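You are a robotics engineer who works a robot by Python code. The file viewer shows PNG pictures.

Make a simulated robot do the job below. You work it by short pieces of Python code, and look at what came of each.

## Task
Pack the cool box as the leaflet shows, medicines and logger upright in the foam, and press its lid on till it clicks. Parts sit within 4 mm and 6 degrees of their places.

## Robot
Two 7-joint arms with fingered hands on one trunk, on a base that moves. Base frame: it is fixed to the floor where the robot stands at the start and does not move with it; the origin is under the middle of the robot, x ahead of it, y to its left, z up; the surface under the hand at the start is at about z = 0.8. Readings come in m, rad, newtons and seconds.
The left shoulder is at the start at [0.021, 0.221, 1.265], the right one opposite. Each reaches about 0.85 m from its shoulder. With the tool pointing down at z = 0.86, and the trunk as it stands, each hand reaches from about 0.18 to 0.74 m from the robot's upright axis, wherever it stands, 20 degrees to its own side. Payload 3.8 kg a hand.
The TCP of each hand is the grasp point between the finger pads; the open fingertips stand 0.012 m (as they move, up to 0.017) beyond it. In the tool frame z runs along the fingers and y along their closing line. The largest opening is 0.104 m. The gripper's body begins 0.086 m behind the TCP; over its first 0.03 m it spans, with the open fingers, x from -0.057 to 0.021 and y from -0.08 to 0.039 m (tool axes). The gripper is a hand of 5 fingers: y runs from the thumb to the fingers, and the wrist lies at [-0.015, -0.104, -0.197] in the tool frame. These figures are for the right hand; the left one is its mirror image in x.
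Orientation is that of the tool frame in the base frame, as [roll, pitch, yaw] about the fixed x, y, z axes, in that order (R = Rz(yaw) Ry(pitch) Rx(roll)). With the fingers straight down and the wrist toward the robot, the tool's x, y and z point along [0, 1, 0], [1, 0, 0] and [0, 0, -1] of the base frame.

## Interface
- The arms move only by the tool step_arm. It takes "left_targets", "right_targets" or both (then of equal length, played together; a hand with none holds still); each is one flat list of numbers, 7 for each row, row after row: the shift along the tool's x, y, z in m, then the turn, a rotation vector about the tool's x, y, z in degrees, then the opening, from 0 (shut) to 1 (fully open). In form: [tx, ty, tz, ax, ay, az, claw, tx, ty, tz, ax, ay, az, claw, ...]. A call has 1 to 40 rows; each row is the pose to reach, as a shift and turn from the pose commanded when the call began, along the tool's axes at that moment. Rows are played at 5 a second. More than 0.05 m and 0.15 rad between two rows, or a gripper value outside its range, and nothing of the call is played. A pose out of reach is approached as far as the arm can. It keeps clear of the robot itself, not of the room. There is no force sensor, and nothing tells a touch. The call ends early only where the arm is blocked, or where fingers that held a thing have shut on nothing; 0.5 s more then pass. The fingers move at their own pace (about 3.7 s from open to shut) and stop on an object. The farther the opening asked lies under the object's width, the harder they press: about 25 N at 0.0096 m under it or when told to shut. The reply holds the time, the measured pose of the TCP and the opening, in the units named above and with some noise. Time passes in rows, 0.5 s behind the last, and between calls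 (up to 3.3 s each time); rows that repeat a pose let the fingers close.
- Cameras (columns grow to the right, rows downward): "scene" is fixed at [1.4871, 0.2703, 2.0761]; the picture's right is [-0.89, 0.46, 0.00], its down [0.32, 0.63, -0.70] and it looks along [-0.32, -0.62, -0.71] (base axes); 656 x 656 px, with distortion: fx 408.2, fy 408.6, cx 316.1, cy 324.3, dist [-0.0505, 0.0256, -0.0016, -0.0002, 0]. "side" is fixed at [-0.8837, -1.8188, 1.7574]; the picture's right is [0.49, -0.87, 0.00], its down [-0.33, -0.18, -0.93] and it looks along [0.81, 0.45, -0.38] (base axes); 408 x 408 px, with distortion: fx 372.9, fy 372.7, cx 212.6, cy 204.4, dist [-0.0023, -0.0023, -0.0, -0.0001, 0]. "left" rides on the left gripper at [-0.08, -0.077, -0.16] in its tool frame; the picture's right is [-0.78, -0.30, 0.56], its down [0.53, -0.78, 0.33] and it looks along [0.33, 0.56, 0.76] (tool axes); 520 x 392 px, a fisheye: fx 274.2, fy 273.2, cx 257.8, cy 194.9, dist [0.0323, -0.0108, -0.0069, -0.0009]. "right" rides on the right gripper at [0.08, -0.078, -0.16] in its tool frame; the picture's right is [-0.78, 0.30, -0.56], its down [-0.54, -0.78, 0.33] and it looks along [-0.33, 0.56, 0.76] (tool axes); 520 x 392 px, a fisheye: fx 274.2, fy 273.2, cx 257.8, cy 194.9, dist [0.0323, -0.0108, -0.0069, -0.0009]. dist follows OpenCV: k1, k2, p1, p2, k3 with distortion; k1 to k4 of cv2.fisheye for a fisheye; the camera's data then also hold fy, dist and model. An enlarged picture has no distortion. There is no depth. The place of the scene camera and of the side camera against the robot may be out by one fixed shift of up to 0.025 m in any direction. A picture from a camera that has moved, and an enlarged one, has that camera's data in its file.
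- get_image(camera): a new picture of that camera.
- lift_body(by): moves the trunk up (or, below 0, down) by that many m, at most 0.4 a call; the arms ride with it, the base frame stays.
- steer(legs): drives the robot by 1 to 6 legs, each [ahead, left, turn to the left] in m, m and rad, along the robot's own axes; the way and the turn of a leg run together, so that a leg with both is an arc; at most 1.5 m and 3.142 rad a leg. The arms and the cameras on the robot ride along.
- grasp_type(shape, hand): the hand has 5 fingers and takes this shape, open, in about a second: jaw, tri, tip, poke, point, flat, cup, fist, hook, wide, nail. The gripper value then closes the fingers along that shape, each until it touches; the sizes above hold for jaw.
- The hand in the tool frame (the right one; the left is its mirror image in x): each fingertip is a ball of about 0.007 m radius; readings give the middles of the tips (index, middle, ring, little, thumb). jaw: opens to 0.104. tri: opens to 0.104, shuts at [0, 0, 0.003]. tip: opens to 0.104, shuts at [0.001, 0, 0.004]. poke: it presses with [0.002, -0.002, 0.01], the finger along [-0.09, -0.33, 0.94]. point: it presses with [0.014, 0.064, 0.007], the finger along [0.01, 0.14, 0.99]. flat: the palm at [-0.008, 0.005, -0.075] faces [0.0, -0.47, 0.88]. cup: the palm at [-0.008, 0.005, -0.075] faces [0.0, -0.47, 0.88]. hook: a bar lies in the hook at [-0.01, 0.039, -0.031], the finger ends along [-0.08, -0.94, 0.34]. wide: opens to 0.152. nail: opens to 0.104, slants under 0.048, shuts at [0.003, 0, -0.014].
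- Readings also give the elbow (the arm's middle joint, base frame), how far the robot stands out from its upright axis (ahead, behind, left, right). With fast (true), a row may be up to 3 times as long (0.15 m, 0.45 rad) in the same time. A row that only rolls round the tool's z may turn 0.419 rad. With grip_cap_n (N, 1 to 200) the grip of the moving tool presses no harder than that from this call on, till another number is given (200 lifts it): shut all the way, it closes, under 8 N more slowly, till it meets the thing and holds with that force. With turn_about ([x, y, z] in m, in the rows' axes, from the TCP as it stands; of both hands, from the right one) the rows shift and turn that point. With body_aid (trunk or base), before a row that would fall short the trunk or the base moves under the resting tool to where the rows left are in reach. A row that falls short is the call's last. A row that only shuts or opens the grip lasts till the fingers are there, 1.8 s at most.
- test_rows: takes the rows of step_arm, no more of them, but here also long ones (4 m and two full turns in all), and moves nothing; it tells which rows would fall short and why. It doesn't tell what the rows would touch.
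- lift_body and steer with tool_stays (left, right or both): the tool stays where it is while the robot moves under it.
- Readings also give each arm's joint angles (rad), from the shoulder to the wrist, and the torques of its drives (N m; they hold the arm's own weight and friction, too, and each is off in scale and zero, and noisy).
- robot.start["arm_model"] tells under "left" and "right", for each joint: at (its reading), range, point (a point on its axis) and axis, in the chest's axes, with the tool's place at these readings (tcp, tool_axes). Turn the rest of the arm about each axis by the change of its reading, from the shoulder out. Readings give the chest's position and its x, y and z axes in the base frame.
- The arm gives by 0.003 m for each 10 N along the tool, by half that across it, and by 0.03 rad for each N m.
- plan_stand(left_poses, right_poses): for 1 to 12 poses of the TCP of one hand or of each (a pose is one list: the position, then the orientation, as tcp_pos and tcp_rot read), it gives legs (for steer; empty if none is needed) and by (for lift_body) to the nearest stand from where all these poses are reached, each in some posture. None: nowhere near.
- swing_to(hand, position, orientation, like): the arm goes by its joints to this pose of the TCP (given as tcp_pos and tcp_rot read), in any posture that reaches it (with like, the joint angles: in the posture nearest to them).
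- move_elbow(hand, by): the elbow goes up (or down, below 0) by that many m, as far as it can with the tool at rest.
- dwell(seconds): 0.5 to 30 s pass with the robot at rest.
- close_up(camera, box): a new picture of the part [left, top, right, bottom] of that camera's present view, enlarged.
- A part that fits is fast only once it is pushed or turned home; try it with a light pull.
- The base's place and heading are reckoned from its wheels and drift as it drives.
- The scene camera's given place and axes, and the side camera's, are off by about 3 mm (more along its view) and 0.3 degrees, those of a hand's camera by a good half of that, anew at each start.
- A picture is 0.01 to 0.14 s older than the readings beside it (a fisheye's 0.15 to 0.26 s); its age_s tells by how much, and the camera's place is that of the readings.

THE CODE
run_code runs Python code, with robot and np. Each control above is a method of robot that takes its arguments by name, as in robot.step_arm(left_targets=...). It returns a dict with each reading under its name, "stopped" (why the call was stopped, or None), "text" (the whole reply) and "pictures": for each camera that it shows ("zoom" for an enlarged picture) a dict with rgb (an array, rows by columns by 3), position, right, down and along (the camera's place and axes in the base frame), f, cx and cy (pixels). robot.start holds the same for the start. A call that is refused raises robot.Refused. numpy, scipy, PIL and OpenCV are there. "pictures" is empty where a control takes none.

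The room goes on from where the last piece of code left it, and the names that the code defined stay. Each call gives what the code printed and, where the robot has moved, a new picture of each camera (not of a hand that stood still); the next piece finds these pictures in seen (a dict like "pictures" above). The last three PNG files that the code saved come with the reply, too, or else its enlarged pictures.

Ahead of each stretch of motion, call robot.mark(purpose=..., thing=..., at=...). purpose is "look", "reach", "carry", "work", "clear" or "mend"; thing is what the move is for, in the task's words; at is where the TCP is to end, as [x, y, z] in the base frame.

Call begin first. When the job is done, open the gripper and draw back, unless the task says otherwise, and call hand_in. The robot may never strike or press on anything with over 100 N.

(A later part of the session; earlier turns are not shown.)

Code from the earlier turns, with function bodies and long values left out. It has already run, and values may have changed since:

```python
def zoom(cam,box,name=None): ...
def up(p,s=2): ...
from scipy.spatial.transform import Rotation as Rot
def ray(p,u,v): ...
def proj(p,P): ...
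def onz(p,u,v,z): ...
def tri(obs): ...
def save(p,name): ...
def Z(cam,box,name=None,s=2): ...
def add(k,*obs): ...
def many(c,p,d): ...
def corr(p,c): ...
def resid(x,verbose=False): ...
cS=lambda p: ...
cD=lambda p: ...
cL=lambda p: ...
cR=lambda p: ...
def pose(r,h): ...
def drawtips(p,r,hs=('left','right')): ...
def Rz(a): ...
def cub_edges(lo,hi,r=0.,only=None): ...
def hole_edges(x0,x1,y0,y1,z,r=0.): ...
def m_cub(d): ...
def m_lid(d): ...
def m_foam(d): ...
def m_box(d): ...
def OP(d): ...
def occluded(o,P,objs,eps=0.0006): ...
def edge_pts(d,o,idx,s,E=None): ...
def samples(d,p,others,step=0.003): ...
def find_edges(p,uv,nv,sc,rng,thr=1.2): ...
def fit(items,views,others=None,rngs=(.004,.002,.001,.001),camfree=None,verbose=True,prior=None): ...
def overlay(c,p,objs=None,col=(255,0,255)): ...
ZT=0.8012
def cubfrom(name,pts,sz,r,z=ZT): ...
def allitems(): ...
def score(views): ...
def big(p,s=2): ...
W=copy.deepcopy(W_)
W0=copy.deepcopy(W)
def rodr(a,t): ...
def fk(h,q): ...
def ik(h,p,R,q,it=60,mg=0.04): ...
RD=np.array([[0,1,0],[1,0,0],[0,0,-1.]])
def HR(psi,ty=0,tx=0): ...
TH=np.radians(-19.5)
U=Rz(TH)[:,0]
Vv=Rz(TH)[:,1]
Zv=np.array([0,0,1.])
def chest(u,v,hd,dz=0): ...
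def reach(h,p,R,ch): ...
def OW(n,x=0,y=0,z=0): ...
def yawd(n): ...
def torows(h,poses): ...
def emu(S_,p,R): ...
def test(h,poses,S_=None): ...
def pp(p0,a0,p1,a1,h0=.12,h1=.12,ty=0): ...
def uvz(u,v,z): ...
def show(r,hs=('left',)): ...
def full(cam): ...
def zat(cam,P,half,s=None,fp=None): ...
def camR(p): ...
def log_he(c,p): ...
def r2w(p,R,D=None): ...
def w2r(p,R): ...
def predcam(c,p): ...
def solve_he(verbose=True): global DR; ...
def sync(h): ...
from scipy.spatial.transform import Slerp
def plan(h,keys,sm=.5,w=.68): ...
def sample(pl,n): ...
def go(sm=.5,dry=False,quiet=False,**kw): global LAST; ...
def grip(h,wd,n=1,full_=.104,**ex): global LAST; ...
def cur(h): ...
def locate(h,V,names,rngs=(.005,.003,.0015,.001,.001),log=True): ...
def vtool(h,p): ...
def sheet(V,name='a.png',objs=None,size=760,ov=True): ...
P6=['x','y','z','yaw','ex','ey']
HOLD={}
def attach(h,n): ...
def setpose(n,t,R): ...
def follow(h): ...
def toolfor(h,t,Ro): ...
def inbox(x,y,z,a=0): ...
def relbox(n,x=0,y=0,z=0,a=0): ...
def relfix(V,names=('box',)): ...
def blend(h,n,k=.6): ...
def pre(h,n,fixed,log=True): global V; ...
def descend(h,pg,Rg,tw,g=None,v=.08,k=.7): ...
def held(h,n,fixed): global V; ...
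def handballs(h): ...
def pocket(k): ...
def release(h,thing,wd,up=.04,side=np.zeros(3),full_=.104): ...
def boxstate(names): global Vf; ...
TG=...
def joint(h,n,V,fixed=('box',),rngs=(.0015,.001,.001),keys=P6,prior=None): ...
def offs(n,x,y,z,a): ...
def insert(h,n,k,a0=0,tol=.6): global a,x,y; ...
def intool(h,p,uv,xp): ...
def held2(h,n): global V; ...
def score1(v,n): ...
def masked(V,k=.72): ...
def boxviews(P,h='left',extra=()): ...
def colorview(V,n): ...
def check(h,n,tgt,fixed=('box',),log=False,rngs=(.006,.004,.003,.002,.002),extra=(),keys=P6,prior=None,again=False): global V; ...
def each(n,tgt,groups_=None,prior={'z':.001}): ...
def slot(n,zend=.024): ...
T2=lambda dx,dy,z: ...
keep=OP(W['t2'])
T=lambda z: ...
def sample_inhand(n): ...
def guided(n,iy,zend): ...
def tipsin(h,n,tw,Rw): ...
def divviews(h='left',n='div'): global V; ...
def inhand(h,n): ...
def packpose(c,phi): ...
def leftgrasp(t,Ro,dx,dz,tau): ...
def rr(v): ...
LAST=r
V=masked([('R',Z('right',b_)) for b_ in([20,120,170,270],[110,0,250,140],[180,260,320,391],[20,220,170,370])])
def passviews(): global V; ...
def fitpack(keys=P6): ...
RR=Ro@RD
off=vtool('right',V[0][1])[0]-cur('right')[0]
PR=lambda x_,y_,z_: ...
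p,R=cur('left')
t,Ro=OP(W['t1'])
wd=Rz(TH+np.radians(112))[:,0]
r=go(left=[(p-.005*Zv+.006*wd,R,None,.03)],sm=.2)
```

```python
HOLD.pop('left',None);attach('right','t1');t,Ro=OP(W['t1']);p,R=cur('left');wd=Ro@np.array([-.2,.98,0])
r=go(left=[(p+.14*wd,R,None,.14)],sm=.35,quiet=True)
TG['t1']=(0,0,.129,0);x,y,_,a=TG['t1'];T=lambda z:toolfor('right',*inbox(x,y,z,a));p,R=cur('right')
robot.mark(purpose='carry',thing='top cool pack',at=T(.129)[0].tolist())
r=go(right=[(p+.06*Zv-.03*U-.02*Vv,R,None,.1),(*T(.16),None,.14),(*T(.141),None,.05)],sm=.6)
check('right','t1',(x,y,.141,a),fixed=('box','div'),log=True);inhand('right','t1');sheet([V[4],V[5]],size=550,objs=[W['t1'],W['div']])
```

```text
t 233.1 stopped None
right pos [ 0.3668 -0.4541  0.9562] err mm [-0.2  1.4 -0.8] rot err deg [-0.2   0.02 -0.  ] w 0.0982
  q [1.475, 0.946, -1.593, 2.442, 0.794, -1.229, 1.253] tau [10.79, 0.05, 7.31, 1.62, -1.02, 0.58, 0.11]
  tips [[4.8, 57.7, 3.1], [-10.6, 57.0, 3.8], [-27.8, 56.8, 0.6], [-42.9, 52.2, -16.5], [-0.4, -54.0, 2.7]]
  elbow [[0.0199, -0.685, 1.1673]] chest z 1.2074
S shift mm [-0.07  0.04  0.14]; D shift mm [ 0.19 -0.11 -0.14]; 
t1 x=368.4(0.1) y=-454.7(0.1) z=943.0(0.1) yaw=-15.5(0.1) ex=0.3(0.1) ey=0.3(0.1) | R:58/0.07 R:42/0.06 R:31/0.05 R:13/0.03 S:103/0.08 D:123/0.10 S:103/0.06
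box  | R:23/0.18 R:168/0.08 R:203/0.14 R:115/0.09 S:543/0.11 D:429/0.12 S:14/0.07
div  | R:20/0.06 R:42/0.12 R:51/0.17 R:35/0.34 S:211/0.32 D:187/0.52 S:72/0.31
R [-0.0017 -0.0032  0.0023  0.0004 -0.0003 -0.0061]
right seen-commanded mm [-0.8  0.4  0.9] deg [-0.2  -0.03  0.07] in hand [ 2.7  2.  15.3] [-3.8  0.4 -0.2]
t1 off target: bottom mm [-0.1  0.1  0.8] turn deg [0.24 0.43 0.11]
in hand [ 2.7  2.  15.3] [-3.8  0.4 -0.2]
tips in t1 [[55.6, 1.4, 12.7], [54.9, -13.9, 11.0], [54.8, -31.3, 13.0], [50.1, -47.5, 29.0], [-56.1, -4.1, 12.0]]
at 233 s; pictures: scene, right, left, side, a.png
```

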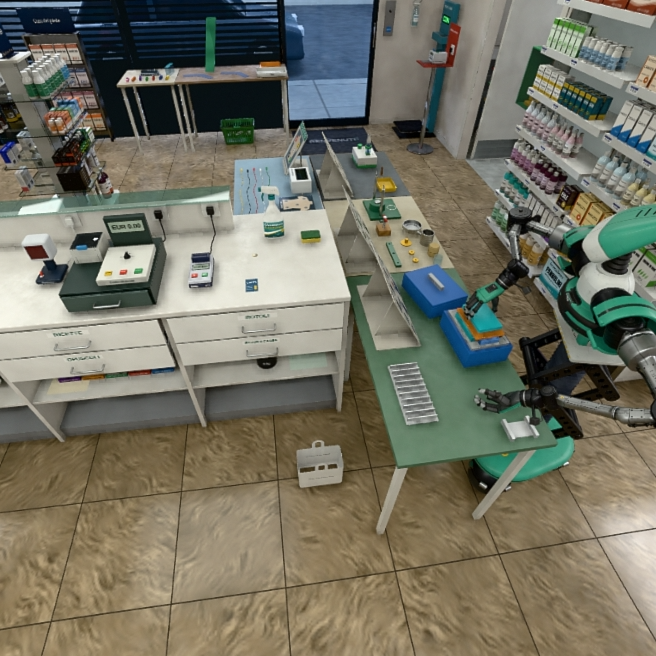

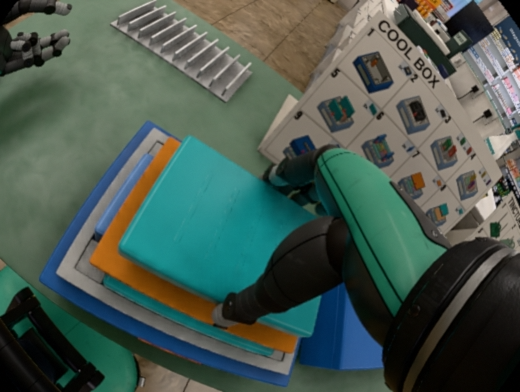

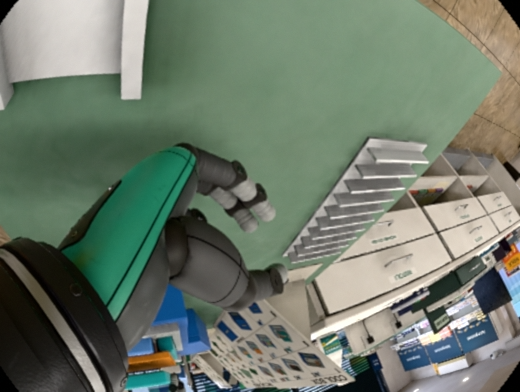

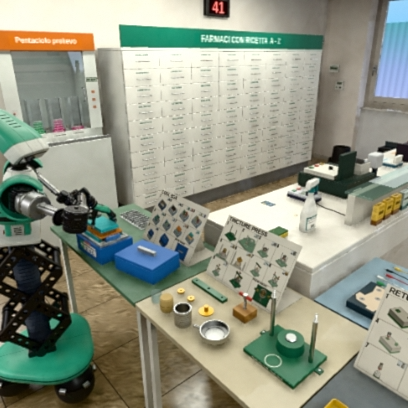

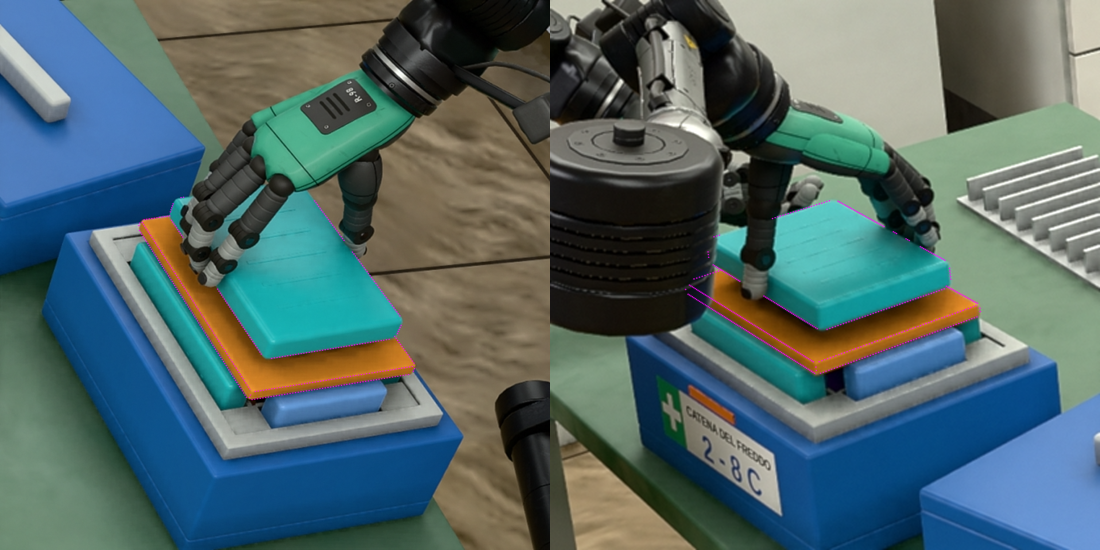

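```python
fit([(W['div'],P6+['sz'])],V,rngs=(.0015,.001));relbox('div',*TG['div']);ztop=W['div']['z']+W['div']['sz']-ZT;print(ztop);TG['t1']=(0,0,ztop,0)
attach('right','t1')
r=go(right=[(*T(ztop-.0003),None,.02)],sm=.3)
release('right','top cool pack',.113,up=.045,full_=.152)
setpose('t1',*inbox(*TG['t1']))
V=boxviews(OW('t1'),'right');locate('right',V,['box'],log=True);relfix(V)
fit([(W['t1'],P6)],colorview(V,'t1'),rngs=(.005,.003,.002),verbose=False);fit([(W['t1'],P6),(W['div'],P6),(W['box'],[])],V,rngs=(.0015,.001),camfree={'R':(.002,.005)});relbox('t1',*TG['t1']);relbox('div',*TG['div'])
sheet([V[4],V[5]],size=500,objs=[W['t1'],W['div']])
```

```text
div x=368.2(0.1) y=-453.6(0.1) z=921.3(0.1) yaw=-105.7(0.0) ex=0.1(0.0) ey=0.0(0.1) sz=7.9(0.1) | R:20/0.03 R:42/0.02 R:73/0.05 R:37/0.05 S:208/0.05 D:196/0.12 S:71/0.04
div off target: bottom mm [-0.7  1.1  0.1] turn deg [ 0.05  0.05 -0.08]
0.12800228096959565
t 234.5 stopped None
right pos [ 0.3657 -0.4558  0.9449] err mm [-1.3 -0.3  2. ] rot err deg [-0.03 -0.06  0.19] w 0.0982
  q [1.443, 0.949, -1.614, 2.436, 0.735, -1.21, 1.262] tau [10.04, 0.15, 6.76, 1.51, -0.9, 0.45, 0.05]
  tips [[4.8, 57.7, 3.1], [-10.6, 57.0, 3.8], [-27.8, 56.8, 0.6], [-42.9, 52.2, -16.5], [-0.4, -54.0, 2.7]]
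  elbow [[0.0193, -0.6833, 1.1623]] chest z 1.2074
opened to 0.1115
box  | R:152/0.02 R:203/0.10 R:229/0.12 R:112/0.07
R [-0.0012 -0.0023 -0.0013 -0.0003 -0.0003 -0.0076]
right seen-commanded mm [ 0.3  0.5 -2.9] deg [-0.12 -0.18  0.15]
S shift mm [-0.03  0.04  0.16]; D shift mm [-0.02 -0.24 -0.02]; 
t1 x=368.3(0.1) y=-455.1(0.1) z=930.9(0.1) yaw=-15.4(0.1) ex=0.0(0.1) ey=-0.1(0.1) | R:69/0.07 R:46/0.05 R:42/0.10 R:16/0.13 S:135/0.06 D:146/0.30 S:135/0.08
div x=368.3(0.1) y=-453.6(0.1) z=921.3(0.0) yaw=-105.6(0.0) ex=0.0(0.1) ey=-0.1(0.1) | R:65/0.14 R:56/0.05 R:83/0.06 R:26/0.13 S:208/0.04 D:197/0.13 S:92/0.03
box  | R:152/0.05 R:203/0.10 R:229/0.14 R:113/0.08 S:557/0.10 D:487/0.13 S:28/0.06
R [-0.0012 -0.0025 -0.0014  0.0002 -0.0005 -0.0076]
t1 off target: bottom mm [-0.1 -0.3  1.7] turn deg [ 0.04 -0.13  0.2 ]
div off target: bottom mm [-0.5  1.1  0.1] turn deg [ 0.04 -0.1  -0.05]
at 237 s; pictures: scene, right, left, side, a.png
```

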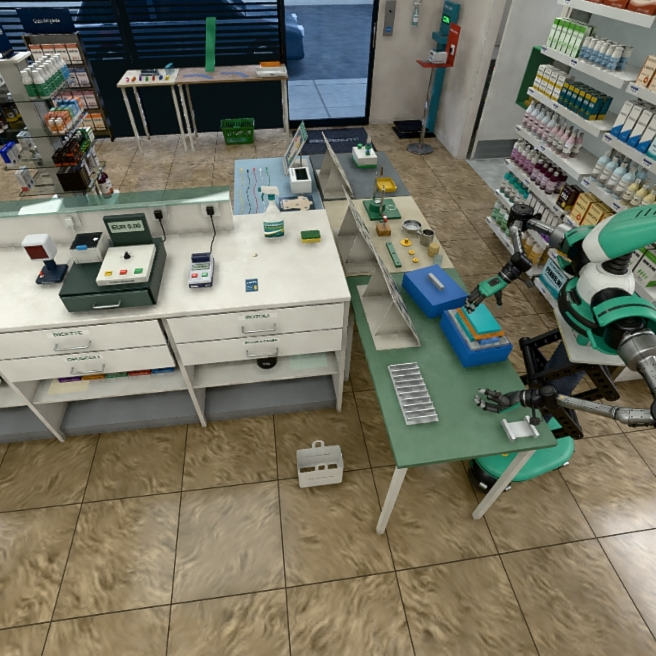

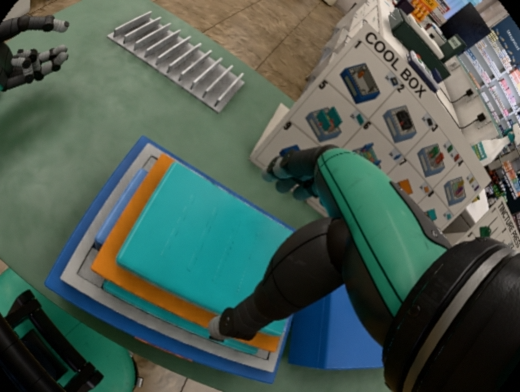

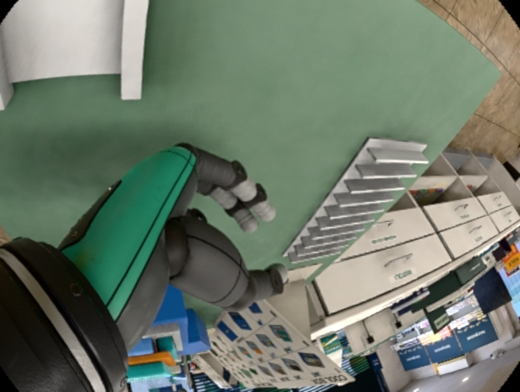

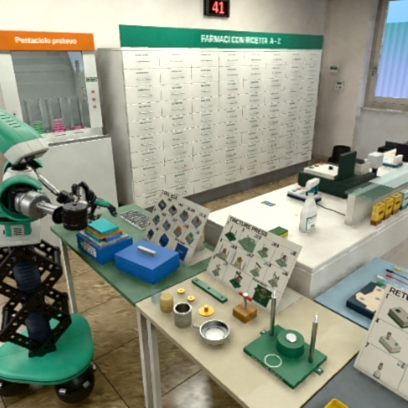

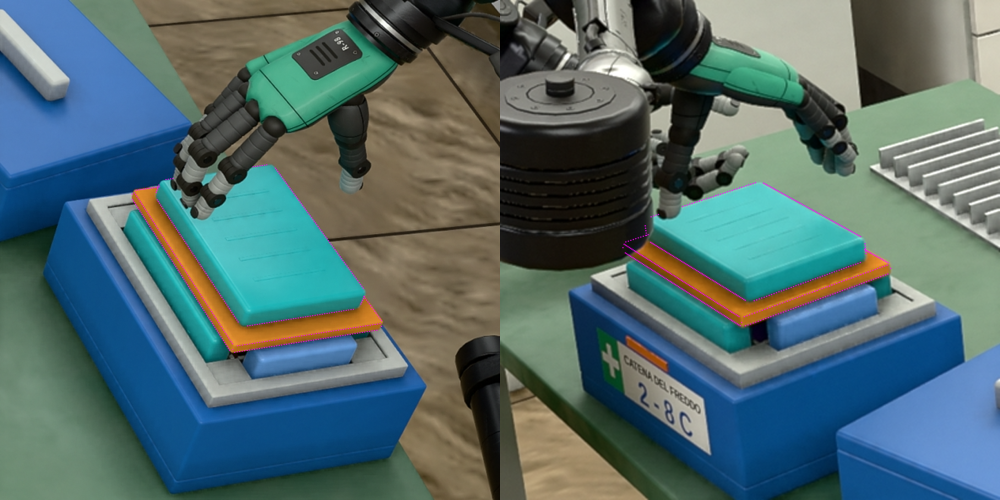

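```python
fl=full('left');predcam('L',fl)
v1=('L',Z('left',[110,305,196,391]));v2=zat('side',OW('t1',-.03,-.06,0),11)
fit([(W['box'],[]),(W['div'],[])],masked([v1]),rngs=(.004,.002,.001),camfree={'L':(.001,.003)})
sheet([v1,v2],size=750,objs=[W['t1'],W['div']])
keep=dict(W['t1']);fit([(W['t1'],P6+['sx','sy','sz'])],V+[v1,v2],rngs=(.002,.001,.001));W['t1'].update(keep)
```

```text
Traceback (most recent call last):
  File "code81", line 4, in <module>
    fit([(W['box'],[]),(W['div'],[])],masked([v1]),rngs=(.004,.002,.001),camfree={'L':(.001,.003)})
    ~~~^^^^^^^^^^^^^^^^^^^^^^^^^^^^^^^^^^^^^^^^^^^^^^^^^^^^^^^^^^^^^^^^^^^^^^^^^^^^^^^^^^^^^^^^^^^^
  File "code10", line 130, in fit
    w0=np.concatenate([m[-1] for m in M])
ValueError: need at least one array to concatenate
at 237 s; pictures: 1024_zoom.png, 1026_zoom.png
```

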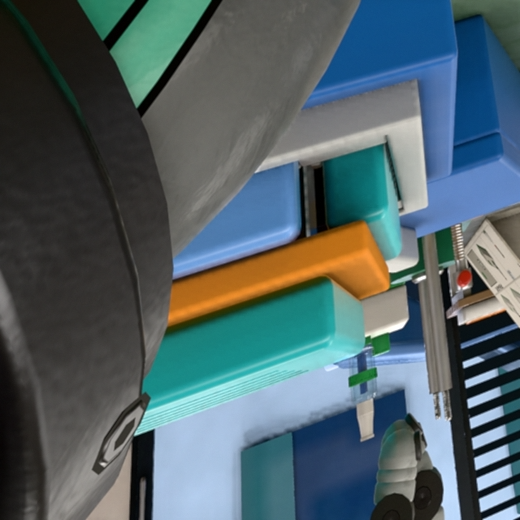

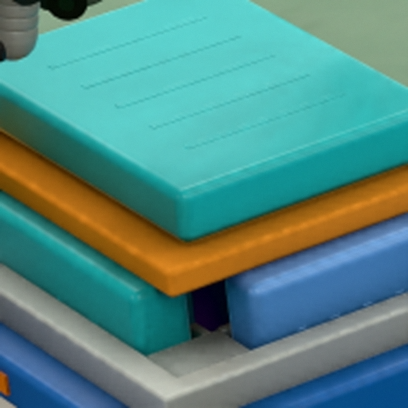

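```python
v1[1].pop('balls',None);v1[1]['mask']=[(0,0,345,1040),(0,0,520,420),(0,0,700,220)]
fit([(W['box'],[]),(W['div'],[]),(W['t3'],[]),(W['b1'],[])],[v1],rngs=(.004,.002,.001),camfree={'L':(.001,.003)})
keep=dict(W['t1']);fit([(W['t1'],P6+['sx','sy','sz']),(W['div'],P6+['sz']),(W['t2'],['x','y','z']),(W['t3'],['x','y','z']),(W['b1'],['x','y','z']),(W['b2'],['x','y','z'])],V+[v1,v2],rngs=(.002,.001,.001))
for n in('t1','div','t2','t3','b1','b2'): relbox(n,*TG[n])
sheet([v1,v2],size=750,objs=[W['t1'],W['div']])
```

```text
box  | L:292/0.13
div  | L:149/0.09
t3  | L:22/0.38
b1  | L:16/0.34
L [ 0.0025 -0.0055  0.0004  0.0012 -0.0013 -0.0092]
t1 x=368.3(0.0) y=-455.0(0.1) z=931.0(0.1) yaw=-15.4(0.1) ex=0.1(0.0) ey=0.0(0.1) sx=100.2(0.1) sy=149.8(0.2) sz=19.5(0.1) | R:69/0.28 R:46/0.05 R:42/0.03 R:16/0.01 S:135/0.05 D:145/0.11 S:135/0.04 L:86/0.18 D:114/0.17
div x=368.3(0.0) y=-453.6(0.1) z=921.3(0.1) yaw=-105.6(0.0) ex=0.0(0.0) ey=-0.1(0.1) sz=8.0(0.1) | R:65/0.14 R:56/0.05 R:83/0.06 R:27/0.18 S:208/0.06 D:148/0.13 S:93/0.05 L:149/0.10 D:97/0.12
t2 x=311.8(0.2) y=-438.2(0.1) z=823.6(0.4) | R:31/0.07 R:17/0.33 S:8/0.01 D:14/0.11 S:6/0.00 D:7/0.10
t3 x=424.7(0.3) y=-470.5(0.3) z=822.5(0.3) | R:46/0.02 R:15/0.01 S:12/0.10 D:7/0.11 L:21/0.35
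b1 x=393.4(0.2) y=-368.6(0.1) z=821.6(0.2) | R:2/0.54 R:43/0.07 R:29/0.07 S:16/0.11 L:17/0.02
b2 x=344.5(0.3) y=-541.2(0.2) z=820.7(0.2) | S:2/0.01 D:38/0.11 S:3/0.07 D:27/0.12
t1 off target: bottom mm [-0.2 -0.2  1.8] turn deg [0.06 0.05 0.21]
div off target: bottom mm [-0.5  1.1  0.1] turn deg [ 0.06 -0.07 -0.04]
t2 off target: bottom mm [-0.   0.8  2.4] turn deg [ 0.    0.   -0.08]
t3 off target: bottom mm [-0.7 -0.   1.3] turn deg [ 0.    0.   -0.04]
b1 off target: bottom mm [0.9 0.7 0.4] turn deg [0. 0. 0.]
b2 off target: bottom mm [ 0.1 -0.6 -0.5] turn deg [0. 0. 0.]
at 237 s; pictures: a.png
```

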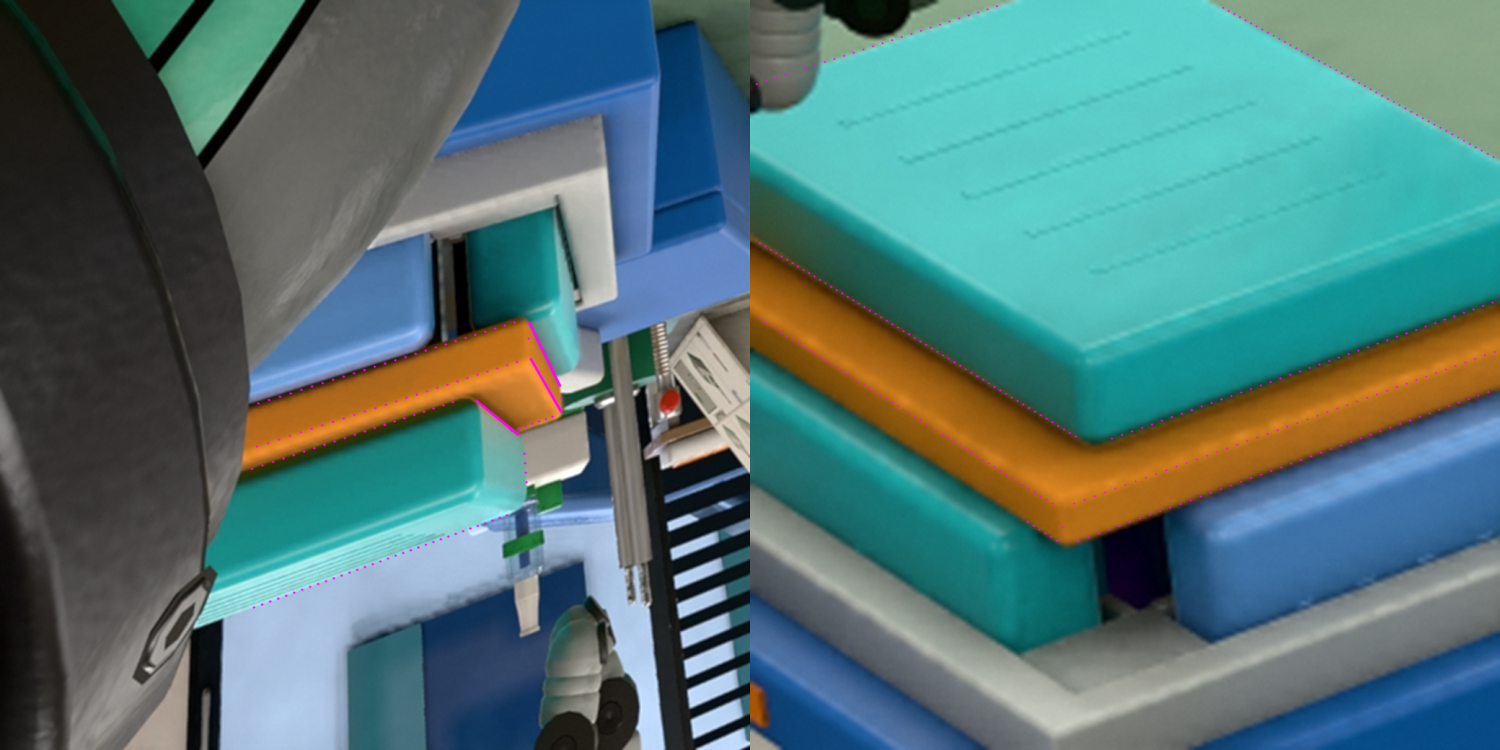

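```python
for n in('t2','t3'): W[n]['z']=ZT+.02
pg=OW('lid',0,.002,.0805+.0128);Rg=HR(yawd('lid'));p,R=cur('right')
robot.mark(purpose='reach',thing='lid',at=pg.tolist())
r=go(right=[(uvz(.55,-.47,.99),HR(-9),.08/.152,.16),(pg+.04*Zv,Rg,.048/.152,.14)],sm=.6)
def lidviews(P=None):
    global V
    fr=full('right');predcam('R',fr);P=OW('lid',z=.03) if P is None else P
    V=masked([('R',Z('right',b_)) for b_ in([70,60,230,220],[10,180,170,340],[170,260,330,391],[0,20,140,160])]+[zat('scene',P,48),zat('side',P,42)])
lidviews();tw,Rw=locate('right',V,['lid','box']);assert np.linalg.norm(tw-cur('right')[0])<.004
descend('right',pg,Rg,tw,.033/.152,k=.7)
r=grip('right',.010,2,full_=.152,grip_cap_n=12)
lidviews();relfix(V);fit([(W['lid'],P6)],V[4:],rngs=(.005,.003,.001));joint('right','lid',V);inhand('right','lid');print((OW('lid')-OP(W0['lid'])[0])*1000)
sheet([V[4],V[5]],size=500,objs=[W['lid']])
```

```text
t 240.7 stopped None
right pos [ 0.3392 -0.7583  0.9355] err mm [-1.6  0.7  0.8] rot err deg [0.33 0.06 0.14] w 0.049
  q [1.456, 1.297, -1.536, 1.747, 1.581, -0.787, -0.145] tau [11.26, 1.99, 8.22, 1.04, 0.02, 0.86, 0.08]
  tips [[5.5, 32.1, 4.1], [-10.6, 30.4, 4.3], [-27.1, 32.6, -0.1], [-43.2, 34.4, -11.9], [-0.1, -32.0, 3.4]]
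  elbow [[-0.0787, -0.6774, 1.1828]] chest z 1.2076
lid  | R:90/0.06 R:81/0.08 R:80/0.10 R:47/0.08
box  | R:86/0.15 R:43/0.10 R:340/0.07
R [-0.0028 -0.0024  0.0022  0.0021  0.0044 -0.0053]
right seen-commanded mm [-1.1  0.9  1.3] deg [0.42 0.15 0.17]
t 243.5 stopped None
right pos [ 0.3428 -0.759   0.8946] err mm [1.2 0.6 0.8] rot err deg [ 0.2  -0.05  0.26] w 0.0187
  q [1.381, 1.26, -1.557, 1.7, 1.557, -0.695, -0.162] tau [11.59, 1.72, 8.06, 0.64, 0.19, 0.72, 0.06]
  tips [[5.7, 14.9, 4.6], [-11.4, 16.6, 3.7], [-27.4, 15.6, -0.1], [-42.3, 14.8, -12.3], [0.3, -14.5, 1.7]]
S shift mm [-0.16 -0.1   0.19]; D shift mm [-0.02 -0.09 -0.02]; 
lid x=339.3(0.1) y=-763.8(0.1) z=801.2(0.0) yaw=-5.4(0.0) ex=0.0(0.0) ey=-0.0(0.0) | S:282/0.05 D:337/0.07
lid x=339.3(0.1) y=-763.8(0.1) z=801.2(0.0) yaw=-5.4(0.0) ex=0.0(0.0) ey=-0.0(0.0) | R:83/0.05 R:67/0.06 R:52/0.06 R:49/0.06 S:282/0.04 D:337/0.07
box  | R:49/0.09 R:25/0.13 R:211/0.16 S:214/0.08 D:177/0.14
R [-0.0041 -0.0022  0.0029  0.001  -0.0005 -0.0083]
in hand [-2.5  0.7 92.9] [-0.2  0.  -0.3]
tips in lid [[14.1, 8.0, 88.3], [15.9, -9.1, 89.2], [15.0, -25.2, 92.9], [14.3, -40.1, 105.1], [-15.2, 2.4, 91.2]]
[ 1.4767 -0.1931  0.0304]
at 243 s; pictures: scene, right, side, a.png
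```

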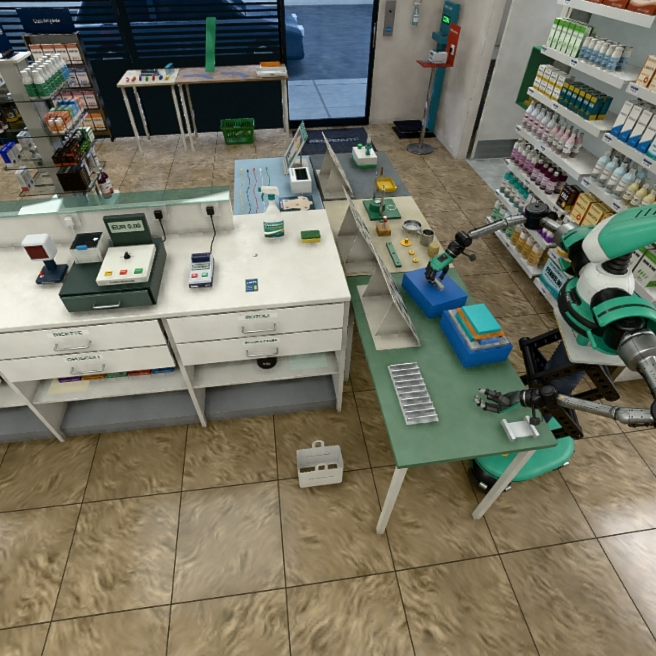

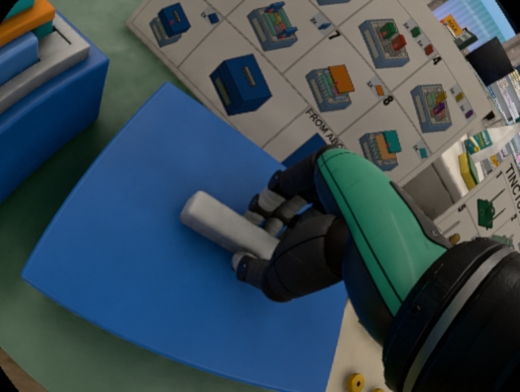

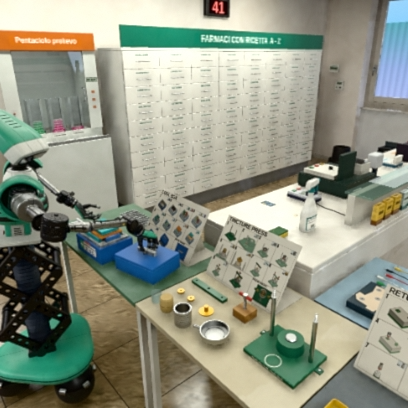

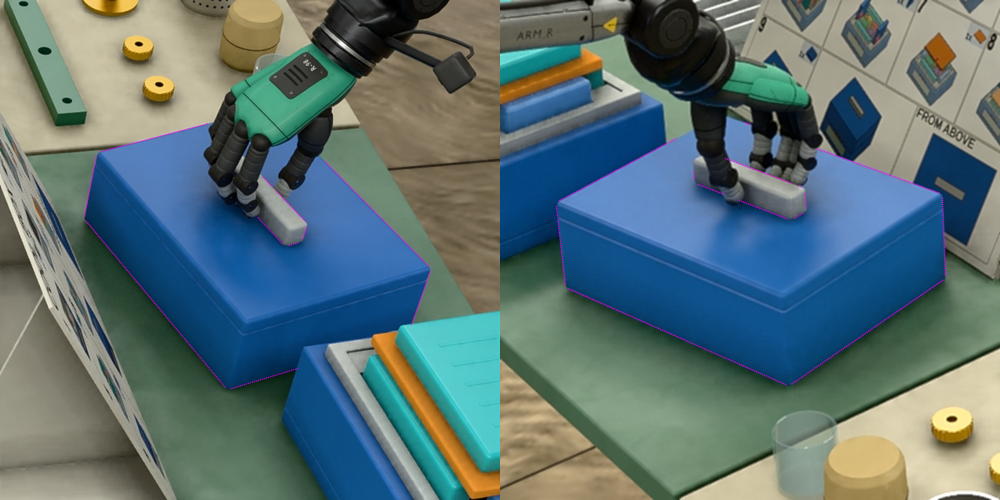

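```python
print(cur('right'))
print(cur('left'))
```

```text
(array([ 0.3388, -0.7622,  0.8936]), array([[ 0.0917,  0.9958, -0.    ],
       [ 0.9958, -0.0917,  0.    ],
       [ 0.    , -0.    , -1.    ]]))
(array([ 0.5946, -0.194 ,  0.8896]), array([[-0.8338, -0.    ,  0.5521],
       [-0.5521, -0.0002, -0.8338],
       [ 0.0001, -1.    ,  0.0001]]))
at 243 s; pictures: none, as the robot has not moved
```

```python
attach('right','lid')
print(HOLD)
print(W['lid'],W['box'])
p0,R0=cur('right')
pT,RT=toolfor('right',*inbox(0,0,.087,0))
print(pT,RT, U@pT,Vv@pT)
from PIL import Image
a=robot.get_image(camera='scene')['pictures']['scene']['rgb'];b=robot.get_image(camera='right')['pictures']['right']['rgb'];c=robot.get_image(camera='left')['pictures']['left']['rgb']
z1=zat('scene',OW('box',z=.1)*.5+OW('lid')*.5,110)[1]['rgb']; z2=zat('side',OW('box',z=.1)*.5+OW('lid')*.5,90)[1]['rgb']
im=Image.new('RGB',(1400,1100))
im.paste(Image.fromarray(z1).resize((700,700)),(0,0));im.paste(Image.fromarray(z2).resize((700,700)),(700,0));im.paste(Image.fromarray(b),(0,700));im.paste(Image.fromarray(c),(700,700));im.save('a.png')
```

```text
{'right': ('lid', array([-0.0015,  0.0007,  0.0924]), array([[-0.0025,  1.    , -0.0002],
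       [ 1.    ,  0.0025, -0.0008],
       [-0.0008, -0.0002, -1.    ]]))}
{'name': 'lid', 'm': <function m_lid at 0x7f395b33cb80>, 'x': np.float64(0.339293595679163), 'y': np.float64(-0.7637843714780511), 'z': np.float64(0.8012303516765783), 'yaw': np.float64(-0.09433343533622447), 'ex': np.float64(0.0001355637082998704), 'ey': np.float64(-0.0007664144331093527), 'sx': np.float64(0.18935877210244595), 'sy': np.float64(0.24924984740605252), 'sz': np.float64(0.08048791896065487), 'r': 0.002, 'hx': np.float64(0.01938613821933948), 'hy': np.float64(0.10884541406273632), 'hz': np.float64(0.10302396479946305), 'hr': 0.003} {'name': 'box', 'm': <function m_box at 0x7f395b33cea0>, 'x': np.float64(0.3685082119498369), 'y': np.float64(-0.4548384232705976), 'z': 0.8012, 'yaw': np.float64(-0.2716980035601436), 'ex': 0.0, 'ey': 0.0, 'ox': np.float64(0.09475288319006545), 'oy': np.float64(0.12455871281371596), 'oz': np.float64(0.08702068980548489), 'wx': np.float64(0.08164745006064407), 'wy': np.float64(0.11154753012281234), 'wz': np.float64(0.09893911959844984), 'ix': np.float64(0.06997453380029177), 'iy': np.float64(0.09986512545472638), 'fz': np.float64(0.019892060673038153), 'cx': np.float64(0.04203353825423995), 'cy': np.float64(0.0757168220334553), 'cz': np.float64(0.09688200510341266), 'ax0': np.float64(0.044559596624645446), 'ax1': np.float64(0.04785518960471372), 'ay': np.float64(0.0662053369152592), 'az': np.float64(0.09692944542309014), 'bx': np.float64(0.03309473431599859), 'by0': np.float64(0.07482794001989856), 'by1': np.float64(0.07787711940869411), 'kx0': np.float64(0.02788342968876847), 'kx1': np.float64(0.044412703935820357), 'ky0': np.float64(0.05172557440531914), 'ky1': np.float64(0.07431203779608729), 'kz': np.float64(0.07905700494338914), 'r': 0.002}
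[ 0.3683 -0.4532  0.9806] [[ 0.266   0.964  -0.0008]
 [ 0.964  -0.266   0.    ]
 [-0.0002 -0.0008 -1.    ]] 0.4985111574244796 -0.3042716509210487
at 243 s; pictures: a.png
```

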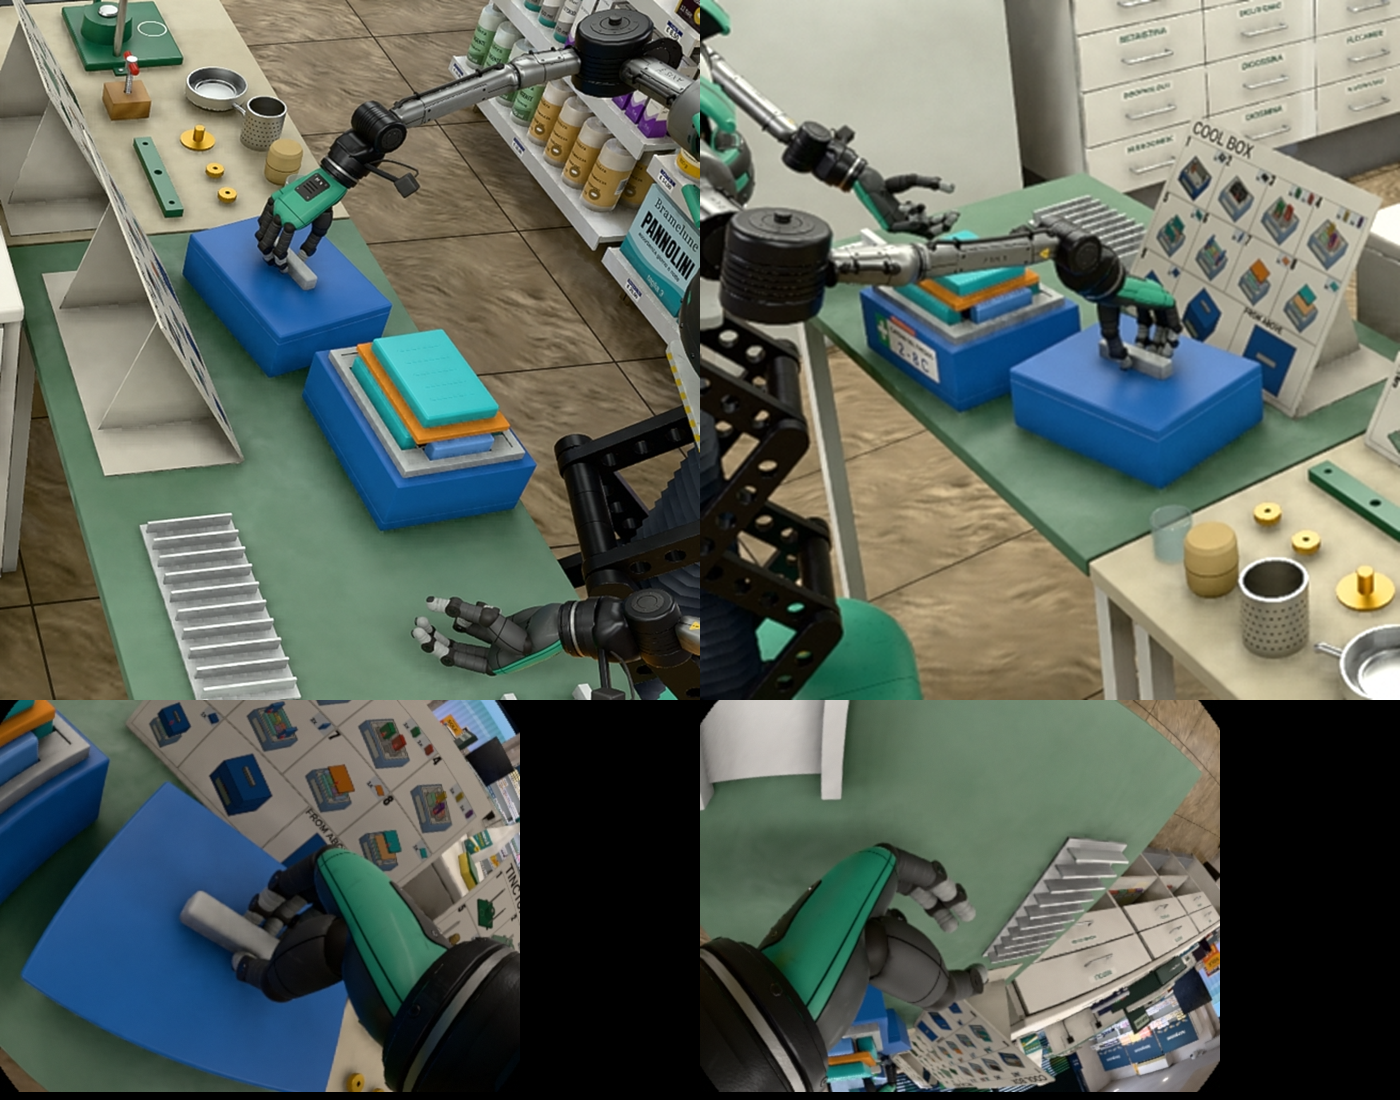

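```python
p0,R0=cur('right')
pT,RT=toolfor('right',*inbox(0,0,.087,0))
Rm=Slerp([0,1],Rot.from_matrix([R0,RT]))
p1=p0+.06*Zv
p2=uvz(.55,-.60,p0[2]+.15); p3=uvz(.54,-.57,p0[2]+.178); p4=uvz(.51,-.40,p0[2]+.178); p5=pT+(.175-.087)*Zv
ok=go(right=[(p1,R0,None,.08),(p2,Rm(.3).as_matrix(),None,.15),(p3,Rm(.45).as_matrix(),None,.15),(p4,Rm(.9).as_matrix(),None,.15),(p5,RT,None,.12),(pT-.02*Zv,RT,None,.1)],dry=True)
if ok:
    robot.mark(purpose='carry',thing='lid',at=pT.tolist())
    r=go(right=[(p1,R0,None,.07)],sm=.5)
    follow('right');lidviews();relfix(V);fit([(W['lid'],P6)],V[4:],rngs=(.005,.003,.001));joint('right','lid',V);inhand('right','lid')
    sheet(V,size=520,objs=[W['lid'],W['box']])
```

```text
26 rows: ['every row is in reach']
t 245.3 stopped None
right pos [ 0.3428 -0.7602  0.9568] err mm [ 1.2 -0.6  3. ] rot err deg [0.21 0.07 0.14] w 0.0175
  q [1.517, 1.297, -1.55, 1.752, 1.599, -0.826, -0.136] tau [13.06, 1.1, 9.39, 0.33, 0.28, 1.08, 0.04]
  tips [[5.7, 15.8, 3.9], [-11.4, 16.6, 3.7], [-27.4, 15.3, 0.2], [-42.8, 13.7, -11.6], [0.6, -14.9, 2.4]]
  elbow [[-0.0769, -0.6764, 1.1861]] chest z 1.2074
S shift mm [-0.19 -0.04  0.17]; D shift mm [ 0.03 -0.09  0.03]; 
lid x=339.8(0.1) y=-764.9(0.1) z=861.6(0.0) yaw=-8.4(0.0) ex=-0.6(0.0) ey=0.1(0.0) | S:325/0.09 D:341/0.16
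lid x=339.7(0.1) y=-765.0(0.1) z=861.6(0.0) yaw=-8.4(0.0) ex=-0.7(0.0) ey=0.1(0.0) | R:84/0.18 R:67/0.11 R:45/0.02 R:49/0.11 S:325/0.07 D:338/0.19
box  | R:86/0.17 R:53/0.26 R:321/0.18 S:156/0.08 D:171/0.18
R [-0.0035 -0.0037  0.0021  0.003  -0.0001 -0.0047]
in hand [-3.1  0.7 94.1] [-1.   0.1 -3.5]
tips in lid [[14.3, 8.1, 90.3], [16.2, -9.0, 90.2], [15.9, -25.1, 93.5], [15.2, -40.8, 105.0], [-16.0, 1.1, 91.7]]
at 245 s; pictures: scene, right, side, a.png
```

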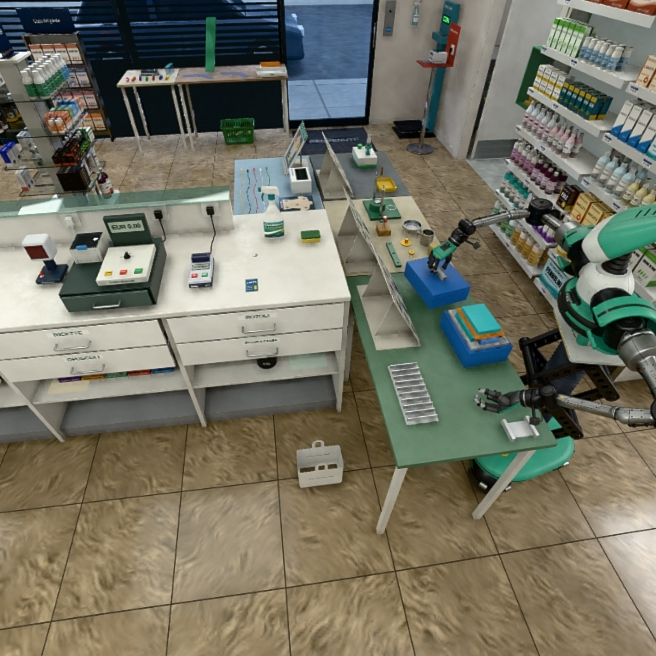

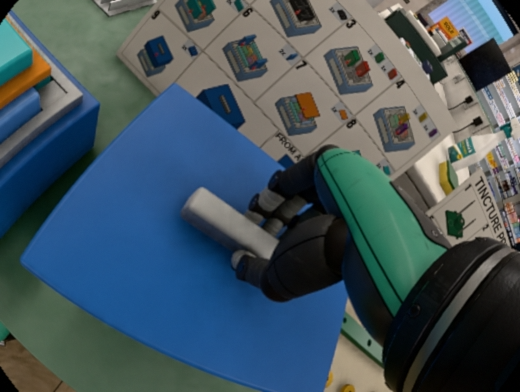

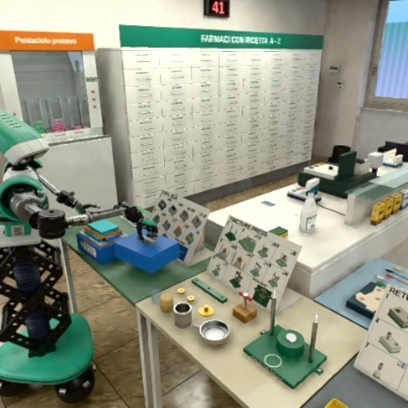

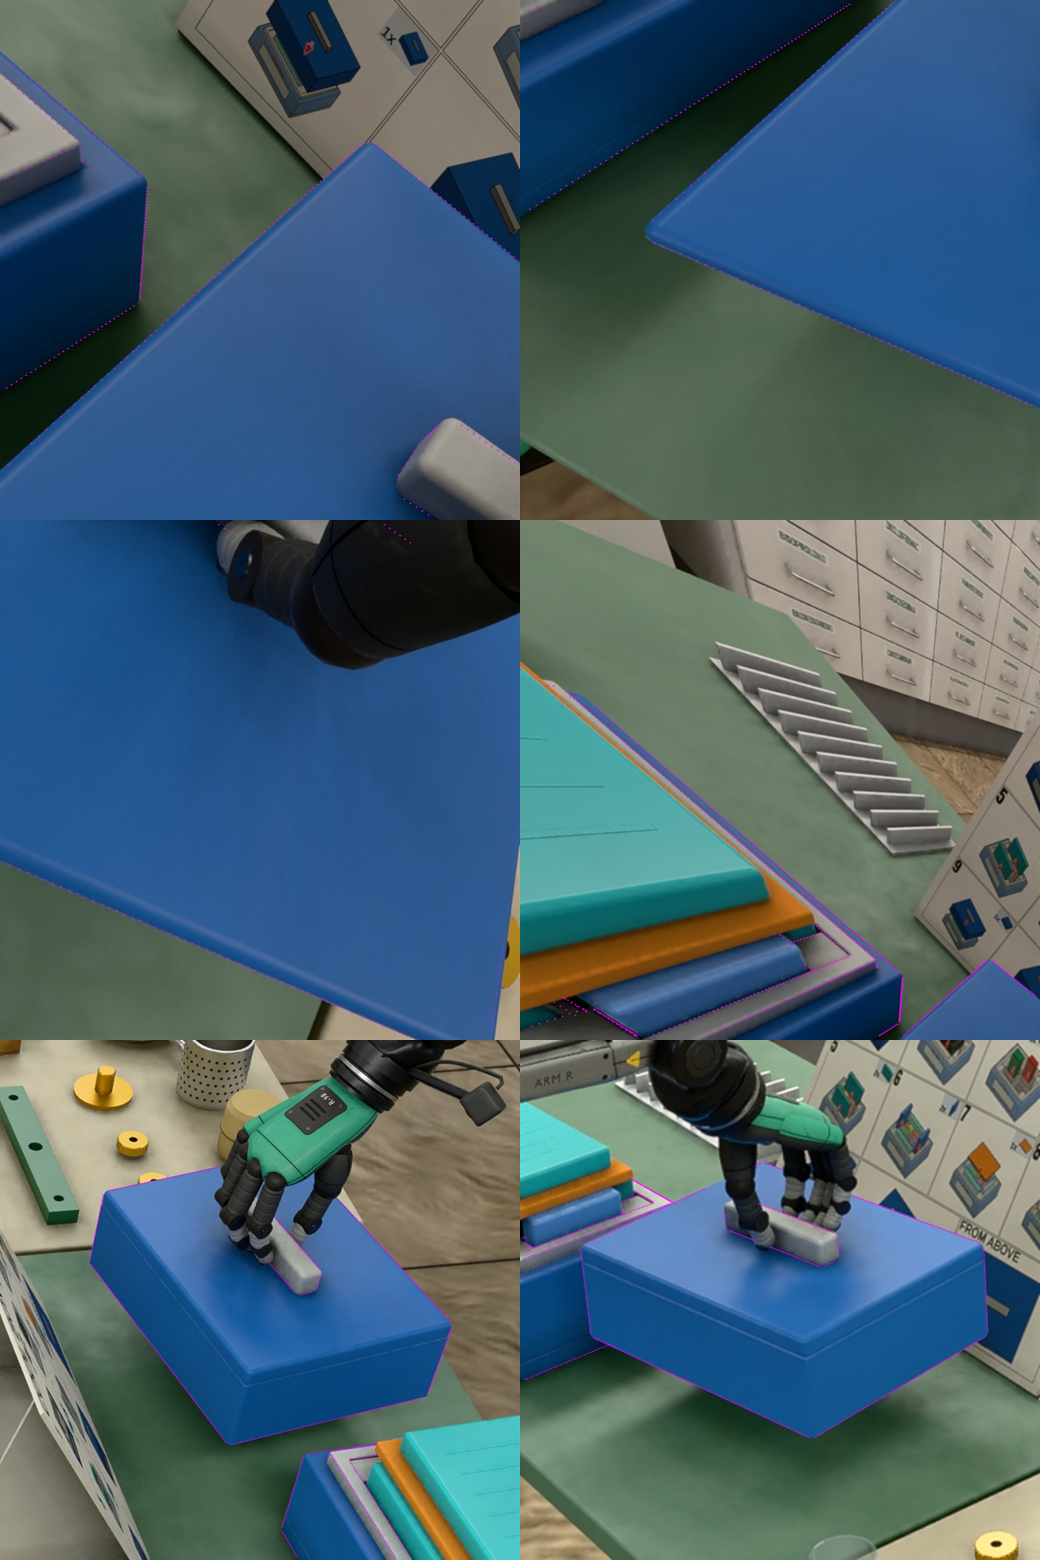

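```python
attach('right','lid')
pa,Ra=cur('right')
p5,RT=toolfor('right',*inbox(0,0,.168,0))
Rm=Slerp([0,1],Rot.from_matrix([Ra,RT]))
zc=p5[2]+.012
p2=uvz(.555,-.60,zc-.03); p3=uvz(.545,-.575,zc); p4=uvz(.505,-.36,zc)
r=go(right=[(p2,Rm(.25).as_matrix(),None,.13),(p3,Rm(.35).as_matrix(),None,.13),(p4,Rm(.9).as_matrix(),None,.14),(p5,RT,None,.10)],sm=.6)
follow('right');lidviews();relfix(V);fit([(W['lid'],P6)],V[4:],rngs=(.006,.004,.003,.001));joint('right','lid',V);inhand('right','lid');relbox('lid',0,0,.168,0)
sheet(V,size=520,objs=[W['lid'],W['box']])
```

```text
t 249.5 stopped None
right pos [ 0.3661 -0.4515  1.0605] err mm [-2.3 -1.3 -0.8] rot err deg [-0.11 -0.11  0.32] w 0.0177
  q [1.745, 0.904, -1.449, 2.442, 1.171, -1.36, 1.155] tau [11.05, -0.47, 7.26, -1.42, -1.11, 0.58, 0.09]
  tips [[6.8, 15.4, 4.4], [-11.4, 16.6, 3.7], [-27.4, 15.3, 0.2], [-42.8, 13.7, -11.6], [0.2, -15.1, 2.5]]
  elbow [[0.0371, -0.6823, 1.2267]] chest z 1.2072
S shift mm [-0.01  0.04  0.17]; D shift mm [-0.1  -0.16  0.01]; 
lid x=367.2(0.1) y=-456.3(0.1) z=967.7(0.0) yaw=-14.4(0.0) ex=-0.0(0.0) ey=-1.0(0.0) | S:324/0.09 D:291/0.15
lid x=367.2(0.1) y=-456.3(0.1) z=967.7(0.0) yaw=-14.4(0.0) ex=-0.0(0.0) ey=-1.0(0.0) | R:83/0.04 R:66/0.03 R:48/0.04 R:49/0.03 S:324/0.09 D:275/0.14
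box  | S:464/0.13 D:483/0.22
R [-0.0021 -0.0033  0.0015 -0.0007 -0.0014 -0.0071]
in hand [-2.8  1.6 93.7] [-0.4 -0.5 -2.1]
tips in lid [[14.2, 9.5, 89.2], [16.1, -8.7, 89.8], [15.4, -24.7, 93.2], [14.5, -40.2, 104.9], [-16.0, 1.7, 91.4]]
lid off target: bottom mm [-0.9 -1.8 -1.5] turn deg [ 0.24 -0.93  1.21]
at 249 s; pictures: scene, right, side, a.png
```

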